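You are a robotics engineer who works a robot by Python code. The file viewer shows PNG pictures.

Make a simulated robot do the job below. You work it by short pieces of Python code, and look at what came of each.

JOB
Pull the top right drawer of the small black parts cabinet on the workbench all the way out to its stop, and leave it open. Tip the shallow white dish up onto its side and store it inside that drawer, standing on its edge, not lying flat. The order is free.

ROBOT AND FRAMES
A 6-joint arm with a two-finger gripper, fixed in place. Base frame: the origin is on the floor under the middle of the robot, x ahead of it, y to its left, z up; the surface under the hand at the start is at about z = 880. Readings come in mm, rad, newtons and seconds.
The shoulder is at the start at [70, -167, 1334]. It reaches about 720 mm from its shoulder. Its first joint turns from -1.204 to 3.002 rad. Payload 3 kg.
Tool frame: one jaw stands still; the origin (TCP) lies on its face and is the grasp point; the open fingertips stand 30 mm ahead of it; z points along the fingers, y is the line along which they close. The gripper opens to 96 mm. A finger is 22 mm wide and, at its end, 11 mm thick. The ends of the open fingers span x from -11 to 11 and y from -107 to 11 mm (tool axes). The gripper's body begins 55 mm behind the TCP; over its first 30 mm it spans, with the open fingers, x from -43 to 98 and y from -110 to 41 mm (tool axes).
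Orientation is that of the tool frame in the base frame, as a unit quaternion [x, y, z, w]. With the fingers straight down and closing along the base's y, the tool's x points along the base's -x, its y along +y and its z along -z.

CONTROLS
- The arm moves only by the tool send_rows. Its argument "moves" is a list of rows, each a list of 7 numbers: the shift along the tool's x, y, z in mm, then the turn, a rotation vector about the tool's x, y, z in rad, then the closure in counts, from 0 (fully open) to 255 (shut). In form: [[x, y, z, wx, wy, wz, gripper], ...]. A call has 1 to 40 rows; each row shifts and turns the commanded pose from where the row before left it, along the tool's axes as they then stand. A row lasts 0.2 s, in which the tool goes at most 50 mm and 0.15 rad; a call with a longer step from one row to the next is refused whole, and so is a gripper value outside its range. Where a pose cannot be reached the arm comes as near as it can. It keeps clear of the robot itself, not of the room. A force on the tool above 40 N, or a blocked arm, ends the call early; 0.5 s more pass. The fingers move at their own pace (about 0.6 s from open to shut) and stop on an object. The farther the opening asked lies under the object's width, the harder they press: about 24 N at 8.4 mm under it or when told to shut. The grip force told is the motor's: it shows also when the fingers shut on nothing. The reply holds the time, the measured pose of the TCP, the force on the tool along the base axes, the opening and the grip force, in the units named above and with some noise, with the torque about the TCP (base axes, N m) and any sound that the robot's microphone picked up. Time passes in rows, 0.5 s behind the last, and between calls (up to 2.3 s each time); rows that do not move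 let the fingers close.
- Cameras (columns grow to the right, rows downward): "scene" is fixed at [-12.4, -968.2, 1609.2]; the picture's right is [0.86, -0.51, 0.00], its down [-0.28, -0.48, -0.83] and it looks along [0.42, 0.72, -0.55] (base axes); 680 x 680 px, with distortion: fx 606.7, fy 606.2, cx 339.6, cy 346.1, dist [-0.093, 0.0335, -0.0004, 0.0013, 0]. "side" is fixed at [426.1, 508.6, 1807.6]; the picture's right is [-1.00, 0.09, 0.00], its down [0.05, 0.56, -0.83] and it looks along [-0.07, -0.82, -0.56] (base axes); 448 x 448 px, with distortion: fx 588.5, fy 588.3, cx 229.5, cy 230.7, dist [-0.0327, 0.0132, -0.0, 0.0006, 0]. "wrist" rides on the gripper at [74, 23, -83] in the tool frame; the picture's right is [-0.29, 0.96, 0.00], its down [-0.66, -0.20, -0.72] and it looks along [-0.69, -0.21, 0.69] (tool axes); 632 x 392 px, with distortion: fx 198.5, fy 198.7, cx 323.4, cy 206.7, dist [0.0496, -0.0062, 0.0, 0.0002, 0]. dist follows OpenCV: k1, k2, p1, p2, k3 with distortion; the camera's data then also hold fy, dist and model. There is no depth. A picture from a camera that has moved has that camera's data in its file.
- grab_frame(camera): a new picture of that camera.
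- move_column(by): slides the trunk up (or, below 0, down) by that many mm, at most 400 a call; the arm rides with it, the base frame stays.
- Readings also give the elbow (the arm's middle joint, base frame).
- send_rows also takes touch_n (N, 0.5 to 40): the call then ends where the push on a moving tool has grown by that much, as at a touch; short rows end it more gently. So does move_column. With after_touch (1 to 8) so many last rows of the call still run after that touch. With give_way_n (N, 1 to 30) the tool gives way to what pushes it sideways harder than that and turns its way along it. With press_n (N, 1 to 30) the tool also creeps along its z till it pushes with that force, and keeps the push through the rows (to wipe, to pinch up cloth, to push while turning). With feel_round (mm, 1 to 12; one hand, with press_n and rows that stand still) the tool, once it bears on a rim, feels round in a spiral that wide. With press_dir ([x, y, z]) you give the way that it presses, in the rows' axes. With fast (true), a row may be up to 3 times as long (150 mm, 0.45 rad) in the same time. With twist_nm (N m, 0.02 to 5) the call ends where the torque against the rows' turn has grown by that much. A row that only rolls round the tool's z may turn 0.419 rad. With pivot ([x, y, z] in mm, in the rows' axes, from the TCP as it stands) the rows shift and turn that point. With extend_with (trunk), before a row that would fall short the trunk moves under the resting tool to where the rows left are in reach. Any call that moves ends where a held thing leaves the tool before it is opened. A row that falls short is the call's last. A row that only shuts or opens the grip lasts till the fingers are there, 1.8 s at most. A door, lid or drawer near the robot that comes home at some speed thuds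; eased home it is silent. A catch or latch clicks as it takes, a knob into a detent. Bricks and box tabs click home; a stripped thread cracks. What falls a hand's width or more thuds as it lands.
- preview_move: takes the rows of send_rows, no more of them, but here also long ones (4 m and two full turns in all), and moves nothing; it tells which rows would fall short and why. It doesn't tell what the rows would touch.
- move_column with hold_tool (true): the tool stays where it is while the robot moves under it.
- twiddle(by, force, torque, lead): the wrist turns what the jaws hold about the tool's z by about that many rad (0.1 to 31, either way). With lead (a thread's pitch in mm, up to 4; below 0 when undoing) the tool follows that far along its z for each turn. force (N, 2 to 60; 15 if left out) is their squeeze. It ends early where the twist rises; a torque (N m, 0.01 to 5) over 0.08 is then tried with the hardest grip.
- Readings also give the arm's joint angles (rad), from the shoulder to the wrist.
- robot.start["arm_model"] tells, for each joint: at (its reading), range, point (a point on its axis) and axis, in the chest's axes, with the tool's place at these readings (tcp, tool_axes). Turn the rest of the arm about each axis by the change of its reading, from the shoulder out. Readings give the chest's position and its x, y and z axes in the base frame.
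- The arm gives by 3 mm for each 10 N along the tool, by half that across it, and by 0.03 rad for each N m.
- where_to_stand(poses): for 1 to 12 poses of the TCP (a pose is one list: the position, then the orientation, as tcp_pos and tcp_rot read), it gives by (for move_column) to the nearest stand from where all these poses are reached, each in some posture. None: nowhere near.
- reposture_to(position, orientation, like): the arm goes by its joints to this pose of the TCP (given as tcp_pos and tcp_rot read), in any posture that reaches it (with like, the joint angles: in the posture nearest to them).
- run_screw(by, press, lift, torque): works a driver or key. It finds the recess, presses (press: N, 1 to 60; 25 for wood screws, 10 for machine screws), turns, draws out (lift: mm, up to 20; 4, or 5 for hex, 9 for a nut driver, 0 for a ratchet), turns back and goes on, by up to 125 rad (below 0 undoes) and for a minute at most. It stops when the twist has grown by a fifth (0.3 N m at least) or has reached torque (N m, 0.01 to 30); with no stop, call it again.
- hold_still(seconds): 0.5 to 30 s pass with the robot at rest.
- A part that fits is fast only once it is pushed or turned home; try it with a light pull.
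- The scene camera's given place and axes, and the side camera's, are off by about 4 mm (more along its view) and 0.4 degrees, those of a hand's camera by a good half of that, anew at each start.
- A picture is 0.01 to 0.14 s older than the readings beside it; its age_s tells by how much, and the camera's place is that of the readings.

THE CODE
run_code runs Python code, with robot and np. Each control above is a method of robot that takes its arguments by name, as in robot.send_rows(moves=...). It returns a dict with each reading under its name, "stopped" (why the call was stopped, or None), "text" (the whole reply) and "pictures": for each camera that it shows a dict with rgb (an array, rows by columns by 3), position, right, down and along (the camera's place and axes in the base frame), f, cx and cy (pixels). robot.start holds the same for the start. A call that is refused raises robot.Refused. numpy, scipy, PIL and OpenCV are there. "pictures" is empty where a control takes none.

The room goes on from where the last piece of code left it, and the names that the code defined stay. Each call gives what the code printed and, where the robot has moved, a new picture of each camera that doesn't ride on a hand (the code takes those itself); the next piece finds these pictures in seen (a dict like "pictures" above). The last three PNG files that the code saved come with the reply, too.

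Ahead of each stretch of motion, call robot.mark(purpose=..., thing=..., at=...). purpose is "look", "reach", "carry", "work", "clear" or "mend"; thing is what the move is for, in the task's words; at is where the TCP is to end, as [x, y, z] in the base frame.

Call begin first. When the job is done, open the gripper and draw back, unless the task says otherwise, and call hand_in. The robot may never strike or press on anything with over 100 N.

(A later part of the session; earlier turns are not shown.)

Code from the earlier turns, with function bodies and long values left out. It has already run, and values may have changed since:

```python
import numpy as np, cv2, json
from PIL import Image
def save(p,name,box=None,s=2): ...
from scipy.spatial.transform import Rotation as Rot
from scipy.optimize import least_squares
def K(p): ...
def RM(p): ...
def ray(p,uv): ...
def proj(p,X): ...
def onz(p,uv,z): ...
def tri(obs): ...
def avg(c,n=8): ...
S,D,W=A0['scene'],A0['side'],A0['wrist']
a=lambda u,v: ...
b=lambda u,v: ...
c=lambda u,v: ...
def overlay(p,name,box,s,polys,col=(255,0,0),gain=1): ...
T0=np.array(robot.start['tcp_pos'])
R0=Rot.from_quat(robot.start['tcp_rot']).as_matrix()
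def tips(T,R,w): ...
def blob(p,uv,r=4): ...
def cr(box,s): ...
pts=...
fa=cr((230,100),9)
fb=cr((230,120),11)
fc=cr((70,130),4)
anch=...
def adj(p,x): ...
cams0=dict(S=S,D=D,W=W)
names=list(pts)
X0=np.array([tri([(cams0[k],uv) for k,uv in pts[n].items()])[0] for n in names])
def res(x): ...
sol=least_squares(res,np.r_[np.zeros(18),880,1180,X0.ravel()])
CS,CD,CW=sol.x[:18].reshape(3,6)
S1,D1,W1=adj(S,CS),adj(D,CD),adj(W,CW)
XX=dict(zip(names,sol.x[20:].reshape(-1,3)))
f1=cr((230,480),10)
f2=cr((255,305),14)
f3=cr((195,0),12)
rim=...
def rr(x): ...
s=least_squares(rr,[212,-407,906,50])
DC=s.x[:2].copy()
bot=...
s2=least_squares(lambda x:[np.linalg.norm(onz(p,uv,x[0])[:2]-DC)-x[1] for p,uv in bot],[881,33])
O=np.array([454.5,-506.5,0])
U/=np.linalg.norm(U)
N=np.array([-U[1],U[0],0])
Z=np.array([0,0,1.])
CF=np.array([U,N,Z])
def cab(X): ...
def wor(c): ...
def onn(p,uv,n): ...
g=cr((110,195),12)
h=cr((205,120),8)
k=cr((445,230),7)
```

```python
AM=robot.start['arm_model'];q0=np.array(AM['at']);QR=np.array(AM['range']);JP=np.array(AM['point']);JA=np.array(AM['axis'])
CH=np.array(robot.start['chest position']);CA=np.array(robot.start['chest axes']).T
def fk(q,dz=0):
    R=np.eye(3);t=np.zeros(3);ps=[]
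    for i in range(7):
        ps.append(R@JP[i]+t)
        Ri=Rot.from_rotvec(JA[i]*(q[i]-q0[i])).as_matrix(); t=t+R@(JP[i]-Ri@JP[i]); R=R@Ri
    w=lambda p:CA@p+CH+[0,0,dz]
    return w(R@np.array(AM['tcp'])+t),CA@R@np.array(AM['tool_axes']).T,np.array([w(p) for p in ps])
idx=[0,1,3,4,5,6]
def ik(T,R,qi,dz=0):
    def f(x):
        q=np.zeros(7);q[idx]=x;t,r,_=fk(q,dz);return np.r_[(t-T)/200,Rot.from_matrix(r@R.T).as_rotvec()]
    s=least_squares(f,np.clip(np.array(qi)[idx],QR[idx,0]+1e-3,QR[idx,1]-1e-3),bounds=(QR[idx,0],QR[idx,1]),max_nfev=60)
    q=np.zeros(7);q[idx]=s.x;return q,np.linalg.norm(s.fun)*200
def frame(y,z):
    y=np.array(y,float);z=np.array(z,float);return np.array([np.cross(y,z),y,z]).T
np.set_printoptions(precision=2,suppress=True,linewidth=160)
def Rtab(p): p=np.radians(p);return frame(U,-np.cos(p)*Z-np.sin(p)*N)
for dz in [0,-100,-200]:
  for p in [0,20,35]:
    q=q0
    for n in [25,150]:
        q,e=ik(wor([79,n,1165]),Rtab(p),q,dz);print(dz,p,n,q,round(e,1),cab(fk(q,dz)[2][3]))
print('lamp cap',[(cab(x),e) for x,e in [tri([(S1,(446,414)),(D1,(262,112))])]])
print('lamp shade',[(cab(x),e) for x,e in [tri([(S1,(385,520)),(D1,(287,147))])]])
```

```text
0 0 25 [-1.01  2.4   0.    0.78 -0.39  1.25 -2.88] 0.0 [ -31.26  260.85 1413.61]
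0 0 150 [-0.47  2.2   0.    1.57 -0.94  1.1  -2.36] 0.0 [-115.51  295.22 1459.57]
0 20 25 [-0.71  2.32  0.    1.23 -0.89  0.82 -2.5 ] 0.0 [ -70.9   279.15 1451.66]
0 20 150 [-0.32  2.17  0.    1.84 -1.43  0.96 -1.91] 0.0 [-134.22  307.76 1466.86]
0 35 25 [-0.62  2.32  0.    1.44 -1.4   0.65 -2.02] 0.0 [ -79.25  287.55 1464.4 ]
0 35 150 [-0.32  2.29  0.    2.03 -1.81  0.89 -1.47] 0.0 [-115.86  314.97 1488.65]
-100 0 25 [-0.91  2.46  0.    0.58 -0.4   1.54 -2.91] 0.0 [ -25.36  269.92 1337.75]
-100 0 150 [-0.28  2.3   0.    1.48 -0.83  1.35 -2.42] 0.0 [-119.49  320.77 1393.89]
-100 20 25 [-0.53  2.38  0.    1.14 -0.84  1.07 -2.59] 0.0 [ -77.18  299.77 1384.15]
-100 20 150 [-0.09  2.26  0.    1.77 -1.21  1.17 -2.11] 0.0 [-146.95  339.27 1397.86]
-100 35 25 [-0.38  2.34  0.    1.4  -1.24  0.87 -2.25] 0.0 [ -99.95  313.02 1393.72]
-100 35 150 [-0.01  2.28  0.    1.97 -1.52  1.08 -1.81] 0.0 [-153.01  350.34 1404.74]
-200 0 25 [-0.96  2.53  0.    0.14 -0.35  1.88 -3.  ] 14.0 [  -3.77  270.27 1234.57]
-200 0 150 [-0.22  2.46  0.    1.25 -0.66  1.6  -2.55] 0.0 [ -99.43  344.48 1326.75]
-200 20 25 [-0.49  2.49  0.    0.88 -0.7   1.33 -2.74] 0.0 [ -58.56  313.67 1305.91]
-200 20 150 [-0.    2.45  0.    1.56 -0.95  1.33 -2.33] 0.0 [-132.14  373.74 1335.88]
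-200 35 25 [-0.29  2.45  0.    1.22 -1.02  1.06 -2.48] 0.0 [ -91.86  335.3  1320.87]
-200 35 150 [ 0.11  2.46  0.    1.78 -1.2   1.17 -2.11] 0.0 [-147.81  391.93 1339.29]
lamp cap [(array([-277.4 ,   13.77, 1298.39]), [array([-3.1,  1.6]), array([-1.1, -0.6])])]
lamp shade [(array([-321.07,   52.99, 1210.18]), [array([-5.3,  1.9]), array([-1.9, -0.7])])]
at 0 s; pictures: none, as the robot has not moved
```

```python
al=np.radians(26.6)
def dishgrasp(C,ax,rh,inside,depth=20,al=al):
    # C: centre of the dish's base, ax: toward the opening, rh: radial way to the grasp
    z=-np.sin(al)*rh-np.cos(al)*ax; nin=-np.cos(al)*rh+np.sin(al)*ax
    rimp=C+30*ax+49.5*rh
    y=nin if inside else -nin
    return rimp+z*(depth-30)+y*1.0,frame(y,z)
rng=np.random.default_rng(0)
def allik(T,R,dz):
    out=[]
    for i in range(10):
        qi=q0 if i==0 else QR[:,0]+rng.random(7)*(QR[:,1]-QR[:,0])
        q,e=ik(T,R,qi,dz)
        if e<0.5 and q[1]>1.2 and not any(np.abs(q-o).max()<0.05 for o in out): out.append(q)
    return out
C0=np.array([*DC,879.2])
for opt,(u,ax) in dict(A=(11,U),B=(93,-U)).items():
  for inside in [True,False]:
    for ph in [0,30]:
      rh=np.cos(np.radians(ph))*Z+np.sin(np.radians(ph))*N
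      T,R=dishgrasp(wor([u,58,1160]),ax,rh,inside)
      for dz in [0,-120]:
        print(opt,inside,ph,dz,allik(T,R,dz))
for inside in [True,False]:
  for ps in range(0,360,45):
    rh=np.cos(np.radians(ps))*U+np.sin(np.radians(ps))*N
    T,R=dishgrasp(C0,Z,rh,inside)
    for dz in [0,-120]: print('pick',inside,ps,dz,allik(T,R,dz))
```

```text
A True 0 0 []
A True 0 -120 []
A True 30 0 []
A True 30 -120 []
A False 0 0 []
A False 0 -120 []
A False 30 0 []
A False 30 -120 []
B True 0 0 [array([ 0.02,  1.35,  0.  ,  1.08, -0.67,  1.26,  0.06]), array([-0.27,  1.52,  0.  ,  1.15, -0.33,  1.15, -0.09])]
B True 0 -120 [array([-0.06,  1.69,  0.  ,  1.09, -0.35,  1.29,  0.14]), array([ 0.5 ,  1.54,  0.  ,  1.37,  2.32, -1.35, -2.45]), array([ 0.69,  1.25,  0.  ,  0.96, -1.15,  1.61,  0.42])]
B True 30 0 []
B True 30 -120 []
B False 0 0 []
B False 0 -120 [array([ 0.71,  1.24,  0.  ,  0.95, -1.16,  1.62, -2.72]), array([-0.07,  1.7 ,  0.  ,  1.09, -0.34,  1.29, -3.  ]), array([ 0.52,  1.52,  0.  ,  1.38,  2.29, -1.37,  0.71])]
B False 30 0 []
B False 30 -120 []
pick True 0 0 []
pick True 0 -120 [array([-0.69,  1.97,  0.  ,  1.89, -1.62,  1.24,  1.3 ]), array([-0.25,  1.34,  0.  ,  1.92, -2.07,  1.83,  1.12])]
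pick True 45 0 []
pick True 45 -120 []
pick True 90 0 []
pick True 90 -120 []
pick True 135 0 []
pick True 135 -120 []
pick True 180 0 []
pick True 180 -120 []
pick True 225 0 [array([-0.72,  1.42,  0.  ,  1.38,  2.12, -1.02, -0.57])]
pick True 225 -120 []
pick True 270 0 []
pick True 270 -120 []
pick True 315 0 []
pick True 315 -120 [array([-0.64,  1.9 ,  0.  ,  1.93,  1.82, -1.29, -1.21])]
pick False 0 0 []
pick False 0 -120 [array([-0.23,  1.31,  0.  ,  1.92, -2.1 ,  1.86, -2.03]), array([-0.71,  2.  ,  0.  ,  1.89, -1.6 ,  1.21, -1.84])]
pick False 45 0 []
pick False 45 -120 []
pick False 90 0 []
pick False 90 -120 []
pick False 135 0 []
pick False 135 -120 []
pick False 180 0 []
pick False 180 -120 []
pick False 225 0 [array([-0.7 ,  1.39,  0.  ,  1.37,  2.09, -1.04,  2.57])]
pick False 225 -120 []
pick False 270 0 []
pick False 270 -120 []
pick False 315 0 []
pick False 315 -120 [array([-0.05,  1.22,  0.  ,  1.47, -1.96,  1.95, -1.67]), array([-0.18,  1.21,  0.  ,  1.92,  1.33, -1.96,  1.93]), array([-0.67,  1.94,  0.  ,  1.92,  1.85, -1.25,  1.91])]
at 0 s; pictures: none, as the robot has not moved
```

```python
TA=np.array(AM['tool_axes']).T;TP=np.array(AM['tcp'])
def skew(a): return np.array([[0,-a[2],a[1]],[a[2],0,-a[0]],[-a[1],a[0],0]])
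KS=[skew(x/max(np.linalg.norm(x),1e-9)) for x in JA]
def fkb(Q,dz=0):
    n=len(Q);R=np.tile(CA,(n,1,1));t=np.tile(CH+[0,0,dz],(n,1));ps=[];axs=[]
    for i in range(7):
        ps.append(R@JP[i]+t);axs.append(R@JA[i]);d=(Q[:,i]-q0[i])[:,None,None]
        Ri=np.eye(3)+np.sin(d)*KS[i]+(1-np.cos(d))*(KS[i]@KS[i]); t=t+np.einsum('nij,nj->ni',R,JP[i]-Ri@JP[i]);R=R@Ri
    return R@TP+t,R@TA,np.stack(ps,1),np.stack(axs,1)
def ikb(T,Rt,Q,dz=0,it=60):
    Q=Q.copy()
    for k in range(it):
        t,R,ps,axs=fkb(Q,dz)
        e=np.c_[(T-t)/200,Rot.from_matrix(Rt@R.transpose(0,2,1)).as_rotvec()]
        J=np.concatenate([np.cross(axs,t[:,None]-ps)/200,axs],2)[:,idx].transpose(0,2,1)
        dq=np.linalg.solve(J.transpose(0,2,1)@J+1e-3*np.eye(6),np.einsum('nji,nj->ni',J,e)[...,None])[...,0]
        dq/=np.maximum(1,np.abs(dq).max(1)/0.4)[:,None]
        Q[:,idx]+=dq;Q=np.clip(Q,QR[:,0],QR[:,1])
    return Q,np.linalg.norm(e,axis=1)*200
SEED=QR[:,0]+rng.random((60,7))*(QR[:,1]-QR[:,0])
def allik(T,R,dz):
    Q,e=ikb(T,R,SEED,dz);out=[]
    for q in Q[e<0.5]:
        if not any(np.abs(q-o).max()<0.08 for o in out): out.append(q)
    return out
def sh(L): return ' | '.join(' '.join('%.2f'%v for v in q[idx]) for q in L if q[5]>0)
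for opt,(u,ax) in dict(A=(11,U),B=(93,-U)).items():
  for inside in [True]:
    for ph in [-20,0,20,40]:
      rh=np.cos(np.radians(ph))*Z+np.sin(np.radians(ph))*N
      T,R=dishgrasp(wor([u,58,1160]),ax,rh,inside)
      for dz in [0,-120,-240]:
        print(opt,inside,ph,dz,sh(allik(T,R,dz)))
for inside in [True]:
  for ps in range(0,360,45):
    rh=np.cos(np.radians(ps))*U+np.sin(np.radians(ps))*N
    T,R=dishgrasp(C0,Z,rh,inside)
    for dz in [0,-120,-240,-360]: print('pick',inside,ps,dz,sh(allik(T,R,dz)))
```

```text
A True -20 0 
A True -20 -120 
A True -20 -240 
A True 0 0 
A True 0 -120 
A True 0 -240 
A True 20 0 
A True 20 -120 
A True 20 -240 
A True 40 0 
A True 40 -120 
A True 40 -240 
B True -20 0 -0.99 1.96 0.90 0.50 1.44 -0.17 | 0.78 1.02 0.50 -1.36 1.78 0.30
B True -20 -120 -0.68 1.99 0.80 0.31 1.56 0.14 | 1.25 1.03 0.44 -1.66 1.96 0.50
B True -20 -240 
B True 0 0 0.02 1.35 1.08 -0.67 1.26 0.06 | -0.27 1.52 1.15 -0.33 1.15 -0.09
B True 0 -120 -0.06 1.69 1.09 -0.35 1.29 0.14 | 0.69 1.25 0.96 -1.15 1.61 0.42
B True 0 -240 -0.25 2.05 0.84 0.05 1.49 0.17 | 1.61 0.99 0.59 -1.89 2.00 0.49
B True 20 0 
B True 20 -120 
B True 20 -240 0.22 1.82 1.15 -0.46 1.25 0.13 | 1.20 1.17 1.02 -1.50 1.76 0.42
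B True 40 0 
B True 40 -120 
B True 40 -240 
pick True 0 0 -0.21 0.85 1.68 -2.61 1.79 0.86
pick True 0 -120 -0.25 1.34 1.92 -2.07 1.83 1.12 | -0.69 1.97 1.89 -1.62 1.24 1.30
pick True 0 -240 
pick True 0 -360 
pick True 45 0 -0.62 1.06 2.06 -2.71 1.46 0.55
pick True 45 -120 
pick True 45 -240 
pick True 45 -360 
pick True 90 0 
pick True 90 -120 
pick True 90 -240 
pick True 90 -360 
pick True 135 0 
pick True 135 -120 
pick True 135 -240 
pick True 135 -360 
pick True 180 0 
pick True 180 -120 
pick True 180 -240 
pick True 180 -360 
pick True 225 0 -0.56 1.18 0.93 -1.16 1.26 2.20
pick True 225 -120 
pick True 225 -240 
pick True 225 -360 
pick True 270 0 0.00 0.99 0.85 -1.96 1.66 1.71
pick True 270 -120 
pick True 270 -240 
pick True 270 -360 
pick True 315 0 0.02 0.88 1.20 -2.37 1.81 1.29
pick True 315 -120 -0.77 1.91 1.48 -1.21 1.30 1.49 | -0.07 1.23 1.48 -1.94 1.93 1.48
pick True 315 -240 
pick True 315 -360
at 0 s; pictures: none, as the robot has not moved
```

```python
def sig(q,dz):
    t,R,ps,axs=fkb(q[None],dz);J=np.concatenate([np.cross(axs,t[:,None]-ps)/200,axs],2)[0,idx];return np.linalg.svd(J)[1][-1]*np.sign(np.linalg.det(J))
def sh(L,dz=0): return ' | '.join(' '.join('%.2f'%v for v in q[idx])+' s%.2f'%sig(q,dz) for q in L if q[5]>0)
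print(sig(q0,0))
for ps in range(195,316,15):
    rh=np.cos(np.radians(ps))*U+np.sin(np.radians(ps))*N
    T,R=dishgrasp(C0,Z,rh,True)
    for dz in [25,0,-30,-60,-90,-120]:
        s_=sh(allik(T,R,dz))
        if s_: print('pick',ps,dz,s_)
for ph in [-20,-10,0,10]:
      rh=np.cos(np.radians(ph))*Z+np.sin(np.radians(ph))*N
      T,R=dishgrasp(wor([93,58,1160]),-U,rh,True)
      for dz in [0,-40,-80,-120,-160,-200]:
        print('B',ph,dz,sh(allik(T,R,dz)))
for dz in [0,-60,-120]:
  for p in [20,35]:
    for n in [25,150]: print('tab',dz,p,n,sh(allik(wor([79,n,1165]),Rtab(p),dz)))
```

```text
-0.47251031789506626
pick 195 25 -1.00 1.22 1.15 -0.60 0.80 2.36 s0.10
pick 210 25 -0.66 1.12 0.95 -1.02 1.10 2.31 s0.17
pick 210 0 -1.01 1.34 1.12 -0.61 0.93 2.23 s0.05
pick 225 25 -0.38 1.06 0.80 -1.34 1.32 2.16 s0.19
pick 225 0 -0.56 1.18 0.93 -1.16 1.26 2.20 s0.15
pick 240 25 -0.16 1.01 0.71 -1.63 1.46 1.98 s0.19
pick 240 0 -0.29 1.10 0.84 -1.49 1.45 2.05 s0.18
pick 240 -30 -0.48 1.25 0.98 -1.27 1.39 2.09 s0.13
pick 255 25 -0.00 0.96 0.68 -1.87 1.56 1.80 s0.20
pick 255 0 -0.10 1.04 0.81 -1.75 1.58 1.88 s0.21
pick 255 -30 -0.23 1.15 0.94 -1.60 1.57 1.95 s0.18
pick 255 -60 -0.40 1.30 1.05 -1.39 1.51 1.99 s0.12 | -1.04 1.70 1.13 -0.69 1.16 1.82 s-0.12
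pick 270 25 0.08 0.92 0.72 -2.06 1.63 1.65 s0.22
pick 270 0 0.00 0.99 0.85 -1.96 1.66 1.71 s0.23
pick 270 -30 -0.08 1.08 0.97 -1.84 1.68 1.79 s0.22
pick 270 -60 -0.18 1.19 1.06 -1.69 1.68 1.84 s0.18 | -1.14 1.85 1.15 -0.65 1.13 1.64 s-0.18
pick 270 -90 -0.31 1.34 1.14 -1.49 1.63 1.88 s0.11 | -0.84 1.70 1.19 -0.95 1.30 1.78 s-0.11
pick 285 25 0.11 0.88 0.82 -2.22 1.68 1.51 s0.25
pick 285 0 0.05 0.95 0.93 -2.13 1.72 1.57 s0.26
pick 285 -30 -0.01 1.03 1.04 -2.02 1.76 1.63 s0.25
pick 285 -60 -0.07 1.13 1.13 -1.90 1.78 1.69 s0.22
pick 285 -90 -0.13 1.23 1.20 -1.76 1.78 1.74 s0.17 | -0.94 1.84 1.25 -0.92 1.24 1.62 s-0.18
pick 285 -120 -0.24 1.38 1.26 -1.58 1.74 1.78 s0.10 | -0.66 1.69 1.28 -1.16 1.44 1.72 s-0.10
pick 300 25 0.10 0.84 0.96 -2.34 1.72 1.37 s0.29
pick 300 0 0.05 0.91 1.06 -2.26 1.77 1.42 s0.29
pick 300 -30 0.01 0.99 1.16 -2.16 1.82 1.48 s0.28
pick 300 -60 -0.03 1.08 1.24 -2.05 1.85 1.54 s0.25
pick 300 -90 -0.06 1.17 1.30 -1.93 1.87 1.59 s0.21 | -0.96 1.93 1.33 -0.97 1.19 1.51 s-0.22
pick 300 -120 -0.11 1.28 1.36 -1.80 1.87 1.63 s0.16 | -0.75 1.83 1.37 -1.14 1.35 1.58 s-0.17
pick 315 25 0.06 0.81 1.11 -2.45 1.75 1.24 s0.33
pick 315 0 0.02 0.88 1.20 -2.37 1.81 1.29 s0.32
pick 315 -30 -0.01 0.96 1.29 -2.27 1.86 1.34 s0.30
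pick 315 -60 -1.13 2.09 1.38 -0.93 1.01 1.37 s-0.28 | -0.03 1.04 1.37 -2.17 1.90 1.39 s0.27
pick 315 -90 -0.96 2.01 1.43 -1.07 1.14 1.44 s-0.25 | -0.05 1.13 1.43 -2.06 1.92 1.44 s0.23
pick 315 -120 -0.77 1.91 1.48 -1.21 1.30 1.49 s-0.20 | -0.07 1.23 1.48 -1.94 1.93 1.48 s0.18
B -20 0 -0.99 1.96 0.90 0.50 1.44 -0.17 s-0.16 | 0.78 1.02 0.50 -1.36 1.78 0.30 s0.13
B -20 -40 -0.84 1.94 0.89 0.38 1.46 -0.05 s-0.16 | 0.88 1.04 0.53 -1.41 1.83 0.39 s0.13
B -20 -80 -0.73 1.95 0.86 0.31 1.50 0.05 s-0.16 | 1.04 1.04 0.51 -1.50 1.89 0.46 s0.13
B -20 -120 -0.68 1.99 0.80 0.31 1.56 0.14 s-0.15 | 1.25 1.03 0.44 -1.66 1.96 0.50 s0.12
B -20 -160 -0.68 2.05 0.69 0.35 1.65 0.21 s-0.13
B -20 -200 -0.79 2.13 0.47 0.49 1.79 0.30 s-0.07 | -1.11 2.17 0.12 0.78 1.95 0.37 s0.07
B -10 0 -0.69 1.80 1.08 0.19 1.24 -0.21 s-0.15 | 0.47 1.13 0.80 -1.09 1.58 0.26 s0.15
B -10 -40 -0.53 1.78 1.05 0.06 1.28 -0.07 s-0.15 | 0.58 1.15 0.81 -1.14 1.63 0.35 s0.14
B -10 -80 -0.43 1.81 1.02 0.00 1.33 0.03 s-0.16 | 0.76 1.14 0.79 -1.25 1.72 0.43 s0.15
B -10 -120 -0.38 1.87 0.98 0.02 1.39 0.11 s-0.17 | 0.99 1.11 0.72 -1.41 1.82 0.50 s0.16
B -10 -160 -0.38 1.95 0.90 0.07 1.46 0.16 s-0.18 | 1.24 1.06 0.63 -1.61 1.93 0.53 s0.16
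B -10 -200 -0.43 2.04 0.79 0.17 1.55 0.20 s-0.17 | 1.53 1.00 0.48 -1.85 2.01 0.52 s0.14
B 0 0 0.02 1.35 1.08 -0.67 1.26 0.06 s0.05 | -0.27 1.52 1.15 -0.33 1.15 -0.09 s-0.05
B 0 -40 0.02 1.44 1.10 -0.60 1.27 0.11 s0.00
B 0 -80 -0.02 1.57 1.11 -0.47 1.27 0.13 s-0.07 | 0.36 1.34 1.03 -0.89 1.44 0.29 s0.07
B 0 -120 -0.06 1.69 1.09 -0.35 1.29 0.14 s-0.12 | 0.69 1.25 0.96 -1.15 1.61 0.42 s0.12
B 0 -160 -0.11 1.82 1.05 -0.22 1.33 0.15 s-0.17 | 1.01 1.16 0.86 -1.39 1.78 0.49 s0.16
B 0 -200 -0.17 1.94 0.97 -0.09 1.39 0.16 s-0.19 | 1.31 1.07 0.75 -1.63 1.91 0.51 s0.18
B 10 0 
B 10 -40 
B 10 -80 
B 10 -120 
B 10 -160 0.26 1.59 1.14 -0.66 1.31 0.23 s-0.07 | 0.65 1.35 1.08 -1.07 1.51 0.37 s0.07
B 10 -200 0.09 1.80 1.10 -0.38 1.29 0.16 s-0.17 | 1.08 1.18 0.96 -1.42 1.75 0.46 s0.16
tab 0 20 25 -0.71 2.32 1.23 -0.89 0.82 -2.50 s-0.29 | 0.76 0.86 1.30 -2.62 1.83 -2.68 s0.33
tab 0 20 150 -0.32 2.17 1.84 -1.43 0.96 -1.91 s-0.28 | 0.40 1.11 1.89 -2.22 1.92 -2.17 s0.21
tab 0 35 25 -0.62 2.32 1.44 -1.40 0.65 -2.02 s-0.26 | 0.55 0.96 1.55 -2.60 1.64 -2.50 s0.32
tab 0 35 150 -0.32 2.29 2.03 -1.81 0.89 -1.47 s-0.21 | 0.25 1.23 2.09 -2.34 1.75 -1.99 s0.17
tab -60 20 25 -0.59 2.35 1.19 -0.88 0.97 -2.54 s-0.31 | 0.95 0.84 1.28 -2.70 1.98 -2.74 s0.33
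tab -60 20 150 -0.16 2.20 1.81 -1.31 1.10 -2.03 s-0.30
tab -60 35 25 -0.46 2.32 1.43 -1.31 0.78 -2.16 s-0.30 | 0.73 0.95 1.55 -2.63 1.80 -2.58 s0.31
tab -60 35 150 -0.11 2.24 2.01 -1.64 1.03 -1.69 s-0.23 | 0.49 1.18 2.07 -2.30 1.96 -2.10 s0.18
tab -120 20 25 -0.51 2.40 1.11 -0.82 1.12 -2.61 s-0.31
tab -120 20 150 -0.06 2.29 1.74 -1.16 1.20 -2.15 s-0.36
tab -120 35 25 0.95 0.89 1.50 -2.73 1.95 -2.70 s0.32 | -0.35 2.36 1.37 -1.20 0.90 -2.29 s-0.32
tab -120 35 150 0.02 2.31 1.94 -1.46 1.10 -1.87 s-0.30
at 0 s; pictures: none, as the robot has not moved
```

```python
save(D,'b.png',(180,0,448,200),5)
save(W,'c.png',(0,100,120,230),7)
t,R,ps=fk(q0)
fe=ps[5]-57.5*JA[5]
overlay(S,'a.png',(0,0,340,300),3,[np.array([ps[1],ps[2],ps[3],ps[4],fe,ps[5],ps[6],t])])
```

```text
at 0 s; pictures: b.png, c.png, a.png
```

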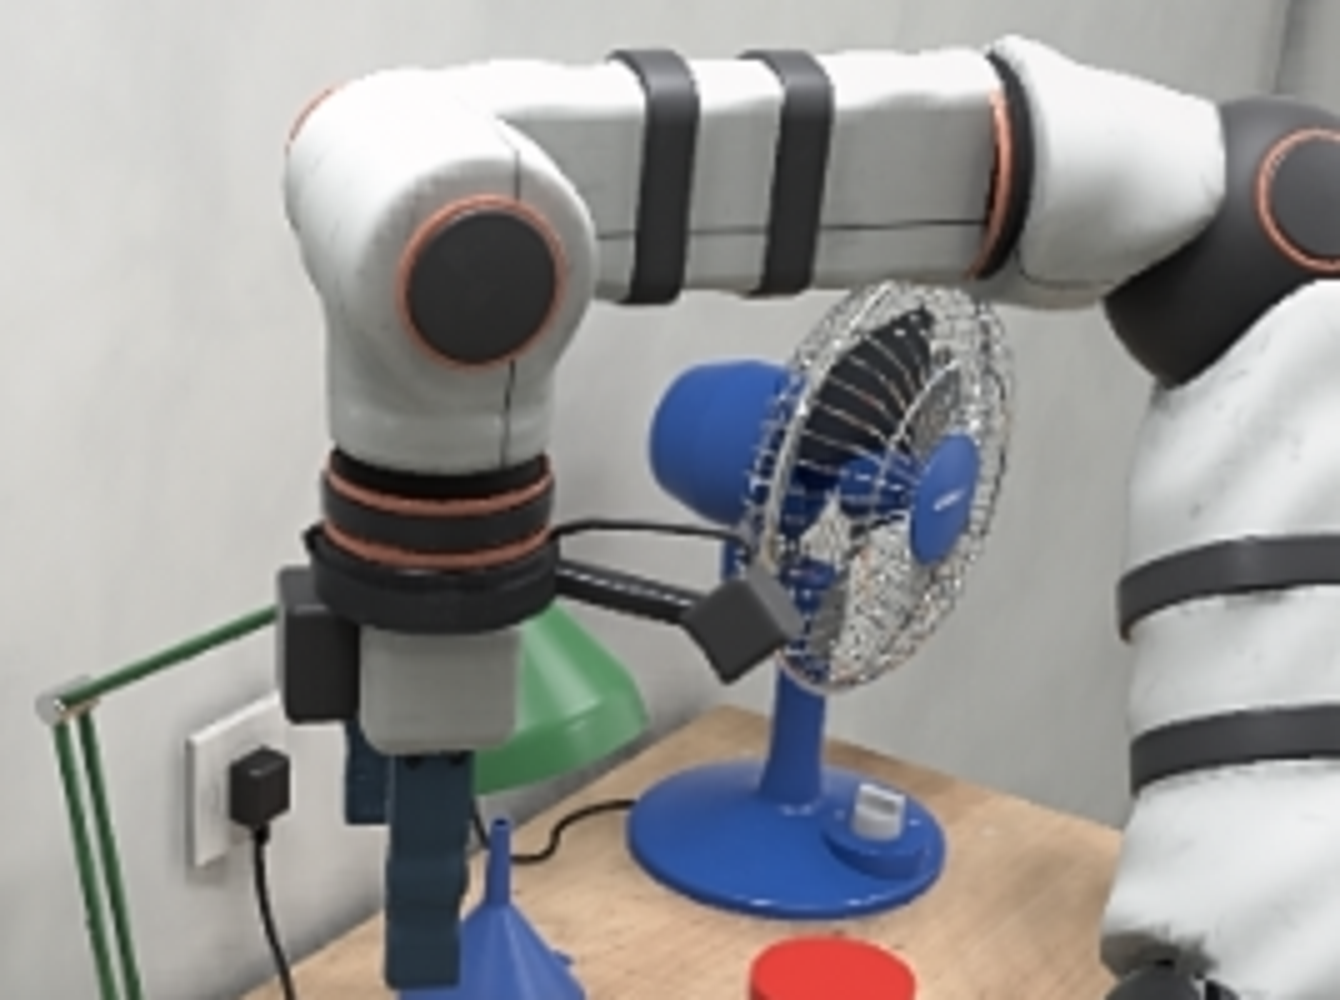

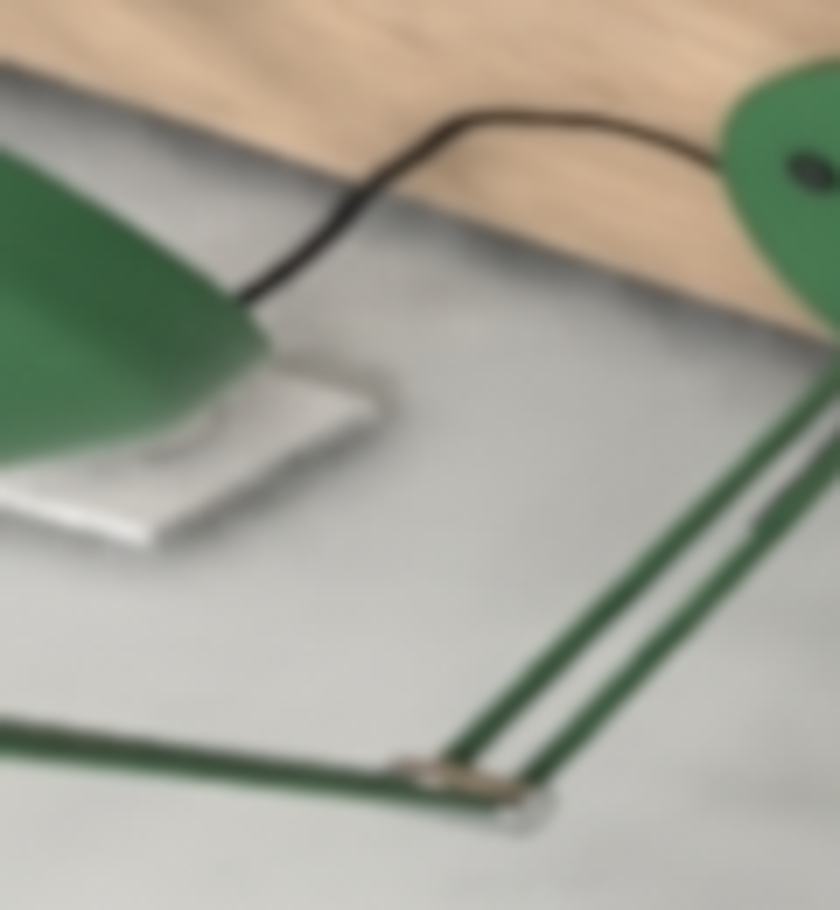

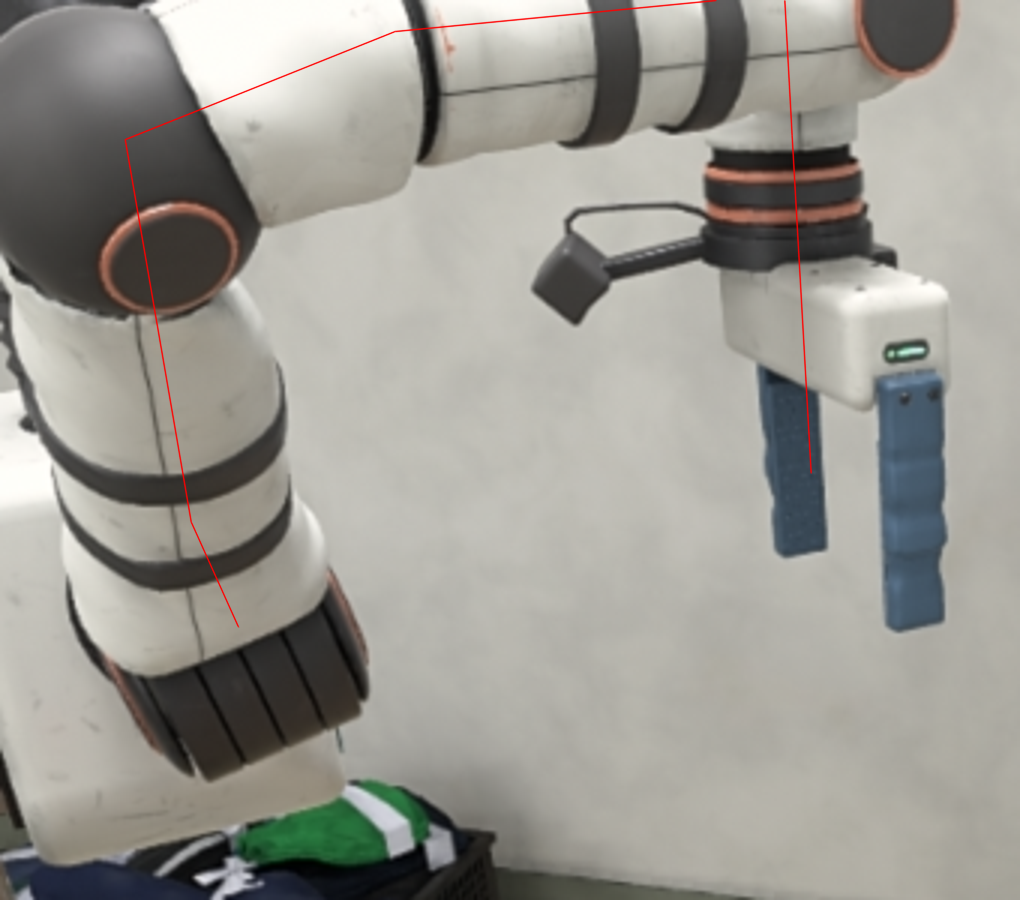

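```python
g5=cr((180,0),5);g7=cr((0,100),7)
mouth=[(S1,a(*q)) for q in [(272,870),(290,950),(350,1040),(440,1110),(550,1137),(650,1115),(715,1040),(733,970)]]+[(D1,g5(*q)) for q in [(650,725),(610,757),(550,780),(490,792)]]+[(W1,g7(270,350)),(W1,g7(150,240)),(W1,g7(10,150))]
def circ(C,ax,r,n=90):
    ax=np.array(ax,float)/np.linalg.norm(ax);e1=np.cross(ax,[.3,.5,.1]);e1/=np.linalg.norm(e1);e2=np.cross(ax,e1);t=np.linspace(0,2*np.pi,n+1)[:,None]
    return np.array(C)+r*(np.cos(t)*e1+np.sin(t)*e2)
def pd(pl,uv): return cv2.pointPolygonTest(pl.astype(np.float32),(float(uv[0]),float(uv[1])),True)
def pdist(pl,uv):
    A_=pl[:-1];B_=pl[1:];d=B_-A_;w=np.array(uv)-A_;t=np.clip((w*d).sum(1)/(d*d).sum(1),0,1);e=np.linalg.norm(w-t[:,None]*d,axis=1);i=e.argmin();return e[i]*np.sign(d[i,0]*w[i,1]-d[i,1]*w[i,0])
def rl(x):
    cc=circ(wor(x[:3]),x[3]*U+x[4]*N-Z,x[5]);return [pdist(proj(p,cc),uv) for p,uv in mouth]
s=least_squares(rl,[-300,60,1190,0,0.4,70]);print(s.x,s.fun);LM=s.x
lax=np.array([LM[3],LM[4],-1]);lax/=np.linalg.norm(lax)
s=least_squares(lambda x:proj(S1,wor(LM[:3]-lax*x[0]))[0]-(446,414),[120]);print(s.x,s.fun,LM[:3]-lax*s.x[0]);LL=s.x[0]
LAMP=np.vstack([circ(LM[:3]-lax*l,lax,r,40) for l,r in [(0,LM[5]),(18,LM[5]-3),(40,LM[5]-18),(65,LM[5]-33),(85,28),(LL-20,28),(LL,28)]]+[np.linspace(LM[:3]-lax*(LL-20),[-307,-227,1144],20)])
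def boxpts(x,y,z,n=(3,5,3)): return np.array(np.meshgrid(np.linspace(*x,n[0]),np.linspace(*y,n[1]),np.linspace(*z,n[2]))).reshape(3,-1).T
def armsph(q,dz,w):
    t,R,ps,axs=[v[0] for v in fkb(q[None],dz)];fe=ps[5]-57.5*axs[5]
    L=[('upper',np.linspace(ps[2],ps[3],6),58),('fore',np.linspace(ps[4],fe,8),42),('wrist',np.linspace(fe-8*axs[5],ps[5]+15*axs[5],5),45),('flange',np.linspace(ps[5],t-115*R[:,2],4),38),
     ('body',t+boxpts((-24,24),(-110,41),(-105,-55),(3,9,3))@R.T,0),('body',t+boxpts((-43,-24),(-30,25),(-105,-55))@R.T,0),('cam',(t+R@[80,25,-90])[None],24),
     ('finger',t+np.vstack([boxpts((-11,11),(0,11),(-55,30),(2,2,8)),boxpts((-11,11),(-w-11,-w),(-55,30),(2,2,8))])@R.T,0)]
    return L
def dbox(p,lo,hi):
    d=np.maximum(np.array(lo)-p,p-np.array(hi));return np.linalg.norm(np.maximum(d,0),axis=1)+np.minimum(d.max(1),0)
def clear(q,dz,w,out=0,fing=False):
    res={}
    for nm,p,r in armsph(q,dz,w):
        if nm=='finger' and not fing: continue
        p=cab(p)
        for ob,d in dict(cab=dbox(p,[0,-158,879],[394,0,1180]),drawer=dbox(p,[7,0,1107],[97,out+16,1171]),lamp=np.linalg.norm(p[:,None]-LAMP,axis=2).min(1),bench=p[:,2]-879).items():
            v=d.min()-r
            if ob not in res or v<res[ob][0]: res[ob]=(int(round(v)),nm)
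    return res
def neg(T,R,dz):
    L=[q for q in allik(T,R,dz) if q[5]>0 and sig(q,dz)<0];return L[0] if L else None
for ps_ in [255,270,280,290]:
    rh=np.cos(np.radians(ps_))*U+np.sin(np.radians(ps_))*N
    for dz in [-60,-80,-100]:
        q=neg(*dishgrasp(C0,Z,rh,True),dz)
        if q is not None: print(ps_,dz,sh([q]),clear(q,dz,15,130))
for ph in [-25,-15,-5]:
    rh=np.cos(np.radians(ph))*Z+np.sin(np.radians(ph))*N
    for zz in [1160,1235]:
      for dz in [-10,-80]:
        q=neg(*dishgrasp(wor([93,60,zz]),-U,rh,True),dz)
        if q is not None: print(ph,zz,dz,sh([q]),clear(q,dz,15,130))
```

```text
[-279.39   52.53 1202.22    0.15    0.52   78.16] [ 1.44 -0.43 -0.29 -0.4   0.8   0.05  0.12 -0.61 -2.6  -1.25 -1.91 -0.88  1.02  2.   -0.62]
[114.6] [13.08 14.14] [-294.68   -0.19 1302.81]
255 -60 -1.04 1.70 1.13 -0.69 1.16 1.82 s-0.12 {'cab': (117, 'wrist'), 'drawer': (84, 'wrist'), 'lamp': (70, 'fore'), 'bench': (40, 'body')}
270 -60 -1.14 1.85 1.15 -0.65 1.13 1.64 s-0.18 {'cab': (87, 'body'), 'drawer': (49, 'wrist'), 'lamp': (69, 'fore'), 'bench': (40, 'body')}
270 -80 -0.95 1.75 1.18 -0.84 1.23 1.73 s-0.14 {'cab': (87, 'body'), 'drawer': (49, 'wrist'), 'lamp': (72, 'fore'), 'bench': (40, 'body')}
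270 -100 -0.69 1.61 1.19 -1.10 1.40 1.83 s-0.06 {'cab': (87, 'body'), 'drawer': (49, 'wrist'), 'lamp': (84, 'fore'), 'bench': (40, 'body')}
280 -80 -1.01 1.84 1.21 -0.83 1.20 1.63 s-0.18 {'cab': (66, 'body'), 'drawer': (26, 'wrist'), 'lamp': (76, 'fore'), 'bench': (40, 'body')}
280 -100 -0.83 1.75 1.24 -1.00 1.32 1.71 s-0.14 {'cab': (66, 'body'), 'drawer': (26, 'wrist'), 'lamp': (80, 'fore'), 'bench': (40, 'body')}
290 -80 -1.03 1.91 1.26 -0.86 1.17 1.55 s-0.21 {'cab': (64, 'body'), 'drawer': (4, 'wrist'), 'lamp': (84, 'fore'), 'bench': (40, 'body')}
290 -100 -0.88 1.84 1.29 -1.00 1.27 1.61 s-0.18 {'cab': (64, 'body'), 'drawer': (4, 'wrist'), 'lamp': (85, 'fore'), 'bench': (40, 'body')}
-25 1160 -10 -1.09 2.01 0.81 0.59 1.55 -0.09 s-0.14 {'cab': (15, 'cam'), 'drawer': (26, 'body'), 'lamp': (18, 'wrist'), 'bench': (288, 'cam')}
-25 1160 -80 -0.86 2.00 0.77 0.44 1.59 0.09 s-0.14 {'cab': (15, 'cam'), 'drawer': (26, 'body'), 'lamp': (19, 'wrist'), 'bench': (288, 'cam')}
-25 1235 -10 -0.85 2.00 0.76 0.43 1.60 0.11 s-0.14 {'cab': (70, 'cam'), 'drawer': (89, 'cam'), 'lamp': (55, 'wrist'), 'bench': (363, 'cam')}
-25 1235 -80 -0.83 2.08 0.58 0.48 1.74 0.26 s-0.10 {'cab': (70, 'cam'), 'drawer': (89, 'cam'), 'lamp': (56, 'wrist'), 'bench': (343, 'upper')}
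-15 1160 -10 -0.77 1.86 1.01 0.29 1.33 -0.16 s-0.16 {'cab': (23, 'cam'), 'drawer': (31, 'body'), 'lamp': (18, 'wrist'), 'bench': (305, 'cam')}
-15 1160 -80 -0.56 1.87 0.96 0.14 1.40 0.05 s-0.17 {'cab': (23, 'cam'), 'drawer': (31, 'body'), 'lamp': (18, 'wrist'), 'bench': (305, 'cam')}
-15 1235 -10 -0.55 1.88 0.96 0.14 1.40 0.06 s-0.17 {'cab': (86, 'cam'), 'drawer': (100, 'body'), 'lamp': (56, 'wrist'), 'bench': (380, 'cam')}
-15 1235 -80 -0.50 1.98 0.84 0.18 1.52 0.18 s-0.17 {'cab': (86, 'cam'), 'drawer': (100, 'body'), 'lamp': (57, 'wrist'), 'bench': (345, 'upper')}
-5 1160 -10 -0.44 1.66 1.13 -0.09 1.18 -0.12 s-0.11 {'cab': (34, 'cam'), 'drawer': (35, 'body'), 'lamp': (17, 'wrist'), 'bench': (316, 'wrist')}
-5 1160 -80 -0.23 1.69 1.09 -0.22 1.27 0.08 s-0.12 {'cab': (34, 'cam'), 'drawer': (35, 'body'), 'lamp': (17, 'wrist'), 'bench': (315, 'wrist')}
-5 1235 -10 -0.22 1.70 1.08 -0.22 1.28 0.09 s-0.13 {'cab': (100, 'body'), 'drawer': (105, 'body'), 'lamp': (57, 'wrist'), 'bench': (390, 'wrist')}
-5 1235 -80 -0.22 1.86 1.00 -0.10 1.37 0.16 s-0.17 {'cab': (100, 'body'), 'drawer': (105, 'body'), 'lamp': (58, 'wrist'), 'bench': (339, 'upper')}
at 0 s; pictures: none, as the robot has not moved
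```

```python
shade=[(S1,a(*q)) for q in [(272,870),(290,950),(350,1040),(440,1110),(550,1137),(650,1115),(715,1040),(733,970),(727,880),(285,810),(330,745),(400,708),(480,688)]]+\
 [(D1,g5(*q)) for q in [(650,725),(610,757),(550,780),(490,792),(635,680),(600,643),(565,608)]]+[(W1,g7(*q)) for q in [(270,350),(150,240),(10,150),(160,428),(20,465)]]
capp=[(S1,a(*q)) for q in [(585,605),(610,575),(650,569),(720,597),(765,645),(774,685),(750,715),(700,718),(640,692),(600,650)]]
capside=[(S1,a(*q)) for q in [(540,660),(565,625),(730,780),(755,740)]]
def lampm(x):
    ax=np.array([x[3],x[4],-1]);ax/=np.linalg.norm(ax)
    return [circ(x[:3]-ax*l,ax,r,60) for l,r in [(0,x[5]),(x[6],x[7]),(x[8],x[9]),(x[10],x[11])]]
def hull(p,X):
    h_=cv2.convexHull(proj(p,wor(X)).astype(np.float32),returnPoints=False).ravel();uv=proj(p,wor(X))[h_];return np.vstack([uv,uv[:1]])
def rl(x):
    m=lampm(x);H={id(p):hull(p,np.vstack([k_[:-1] for k_ in m[:3]])) for p in (S1,D1,W1)};H2=hull(S1,np.vstack([k_[:-1] for k_ in m[2:]]))
    return [pdist(H[id(p)],uv) for p,uv in shade]+[pdist(proj(p,wor(m[3])),uv) for p,uv in capp]+[pdist(H2,uv) for p,uv in capside]
s=least_squares(rl,[-280,52,1202,0.1,0.5,76,20,70,75,30,120,28]);print(s.x,np.round(s.fun,1));m=lampm(s.x)
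LAMP=np.vstack([m[i]*(1-t)+m[i+1]*t for i in range(3) for t in np.linspace(0,1,5)]+[np.linspace(m[2].mean(0),[-307,-227,1144],20)])
print(LAMP[:-20].min(0),LAMP[:-20].max(0))
def dishgrasp(C,ax,rh,beta=0,depth=19,al=al):
    z=-np.sin(al)*rh-np.cos(al)*ax; y=-np.cos(al)*rh+np.sin(al)*ax
    tip=C+30*ax+49.5*rh+z*depth+y*1.0
    R=frame(y,z)@Rot.from_rotvec([0,np.radians(beta),0]).as_matrix()
    return tip-30*R[:,2],R
rad=lambda ps_:np.cos(np.radians(ps_))*U+np.sin(np.radians(ps_))*N
top=lambda ph:np.cos(np.radians(ph))*Z+np.sin(np.radians(ph))*N
for beta in [-25,0,25]:
  for ph in [-60,-45,-30,-15,0,15,30]:
      for dz in [-80]:
        q=neg(*dishgrasp(wor([93,60,1160]),-U,top(ph),beta),dz)
        if q is not None: print(beta,ph,dz,sh([q]),clear(q,dz,15,130,True))
for beta in [-25,25]:
  for ps_ in range(180,361,20):
    for dz in [-60,-120,-180]:
        q=neg(*dishgrasp(C0,Z,rad(ps_),beta),dz)
        if q is not None: print('pick',beta,ps_,dz,sh([q]),clear(q,dz,15,130))
```

```text
[-302.15   51.84 1208.65   -0.02    0.38   67.88   15.52   67.21   76.53   30.05  118.2    25.8 ] [-0.1  0.8  0.9 -0.4  0.2 -0.4  0.1  0.3 -0.7 -0.8 -0.5 -0.8  0.5 -1.3 -1.5 -0.9  0.2  0.6  0.3 -0.   0.4  0.6 -0.2  0.8  0.2 -0.9  0.3 -0.1 -0.3 -0.1  0.6
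  1.2  0.5 -0.4 -0.4  1.1  0.3 -0.5 -1.4]
[-370.01  -16.5  1184.57] [-234.29  115.31 1328.31]
-25 15 -80 -0.81 2.03 0.76 0.28 1.69 -0.46 s-0.16 {'cab': (30, 'body'), 'drawer': (18, 'finger'), 'lamp': (63, 'wrist'), 'bench': (310, 'finger')}
-25 30 -80 -0.33 1.82 1.06 -0.21 1.40 -0.45 s-0.17 {'cab': (46, 'body'), 'drawer': (12, 'finger'), 'lamp': (62, 'wrist'), 'bench': (304, 'finger')}
0 -30 -80 -1.06 2.06 0.61 0.62 1.72 0.15 s-0.10 {'cab': (15, 'cam'), 'drawer': (10, 'finger'), 'lamp': (48, 'wrist'), 'bench': (279, 'cam')}
0 -15 -80 -0.56 1.87 0.96 0.14 1.40 0.05 s-0.16 {'cab': (24, 'cam'), 'drawer': (15, 'finger'), 'lamp': (45, 'wrist'), 'bench': (305, 'cam')}
0 0 -80 0.07 1.52 1.10 -0.57 1.30 0.18 s-0.04 {'cab': (41, 'cam'), 'drawer': (19, 'finger'), 'lamp': (45, 'fore'), 'bench': (305, 'upper')}
25 -60 -80 -0.95 2.08 0.64 0.38 1.58 0.67 s-0.12 {'cab': (4, 'finger'), 'drawer': (-3, 'finger'), 'lamp': (63, 'wrist'), 'bench': (279, 'cam')}
25 -45 -80 -0.44 1.88 1.00 -0.10 1.25 0.64 s-0.18 {'cab': (18, 'finger'), 'drawer': (5, 'finger'), 'lamp': (62, 'wrist'), 'bench': (297, 'finger')}
pick -25 300 -120 -0.90 1.73 1.10 -0.70 1.45 1.20 s-0.13 {'cab': (62, 'body'), 'drawer': (68, 'wrist'), 'lamp': (92, 'fore'), 'bench': (24, 'body')}
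pick -25 320 -120 -1.00 1.91 1.18 -0.70 1.40 1.00 s-0.22 {'cab': (56, 'wrist'), 'drawer': (18, 'wrist'), 'lamp': (104, 'fore'), 'bench': (24, 'body')}
pick -25 320 -180 -0.57 1.73 1.23 -1.02 1.68 1.17 s-0.13 {'cab': (58, 'wrist'), 'drawer': (18, 'wrist'), 'lamp': (116, 'fore'), 'bench': (24, 'body')}
pick -25 340 -120 -1.00 2.02 1.30 -0.82 1.35 0.88 s-0.27 {'cab': (60, 'wrist'), 'drawer': (-9, 'wrist'), 'lamp': (131, 'fore'), 'bench': (24, 'body')}
pick -25 340 -180 -0.66 1.89 1.38 -1.04 1.60 0.99 s-0.21 {'cab': (56, 'wrist'), 'drawer': (-10, 'wrist'), 'lamp': (128, 'fore'), 'bench': (24, 'body')}
pick -25 360 -120 -0.96 2.11 1.47 -0.99 1.29 0.80 s-0.30 {'cab': (63, 'wrist'), 'drawer': (-10, 'wrist'), 'lamp': (158, 'fore'), 'bench': (24, 'body')}
pick -25 360 -180 -0.66 1.98 1.55 -1.15 1.55 0.87 s-0.25 {'cab': (60, 'wrist'), 'drawer': (-9, 'wrist'), 'lamp': (147, 'fore'), 'bench': (24, 'body')}
pick 25 220 -120 -0.71 1.59 1.04 -1.02 1.60 2.44 s-0.05 {'cab': (108, 'wrist'), 'drawer': (91, 'wrist'), 'lamp': (91, 'fore'), 'bench': (24, 'body')}
pick 25 240 -120 -0.98 1.86 1.10 -0.87 1.46 2.19 s-0.19 {'cab': (66, 'wrist'), 'drawer': (40, 'wrist'), 'lamp': (92, 'fore'), 'bench': (24, 'body')}
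pick 25 240 -180 -0.38 1.59 1.16 -1.35 1.86 2.34 s-0.03 {'cab': (68, 'wrist'), 'drawer': (40, 'wrist'), 'lamp': (112, 'fore'), 'bench': (24, 'body')}
pick 25 260 -120 -1.00 2.00 1.21 -0.95 1.39 2.05 s-0.25 {'cab': (57, 'wrist'), 'drawer': (0, 'wrist'), 'lamp': (119, 'fore'), 'bench': (24, 'body')}
pick 25 260 -180 -0.64 1.86 1.29 -1.20 1.66 2.14 s-0.19 {'cab': (56, 'wrist'), 'drawer': (0, 'wrist'), 'lamp': (118, 'fore'), 'bench': (24, 'body')}
pick 25 280 -120 -0.98 2.11 1.37 -1.10 1.30 1.97 s-0.29 {'cab': (49, 'wrist'), 'drawer': (-11, 'wrist'), 'lamp': (150, 'fore'), 'bench': (24, 'body')}
pick 25 280 -180 -0.66 1.98 1.46 -1.27 1.56 2.01 s-0.24 {'cab': (47, 'wrist'), 'drawer': (-11, 'wrist'), 'lamp': (139, 'fore'), 'bench': (24, 'body')}
pick 25 300 -120 -0.94 2.19 1.57 -1.28 1.21 1.94 s-0.32 {'cab': (75, 'wrist'), 'drawer': (-37, 'fore'), 'lamp': (179, 'fore'), 'bench': (24, 'body')}
pick 25 300 -180 -0.63 2.05 1.66 -1.40 1.48 1.93 s-0.25 {'cab': (76, 'wrist'), 'drawer': (-32, 'fore'), 'lamp': (161, 'fore'), 'bench': (24, 'body')}
pick 25 320 -120 -0.90 2.26 1.78 -1.50 1.13 1.94 s-0.32 {'cab': (121, 'wrist'), 'drawer': (-14, 'wrist'), 'lamp': (201, 'upper'), 'bench': (24, 'body')}
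pick 25 320 -180 -0.58 2.08 1.88 -1.58 1.43 1.87 s-0.21 {'cab': (123, 'wrist'), 'drawer': (-15, 'wrist'), 'lamp': (167, 'upper'), 'bench': (24, 'body')}
pick 25 340 -120 -0.87 2.32 2.01 -1.76 1.08 1.99 s-0.25 {'cab': (172, 'cam'), 'drawer': (35, 'wrist'), 'lamp': (213, 'upper'), 'bench': (24, 'body')}
pick 25 340 -180 -0.47 1.97 2.12 -1.84 1.51 1.78 s-0.08 {'cab': (172, 'cam'), 'drawer': (33, 'wrist'), 'lamp': (159, 'upper'), 'bench': (24, 'body')}
pick 25 360 -120 -0.86 2.30 2.24 -2.10 1.13 2.03 s-0.11 {'cab': (197, 'cam'), 'drawer': (79, 'fore'), 'lamp': (209, 'upper'), 'bench': (24, 'body')}
at 0 s; pictures: none, as the robot has not moved
```

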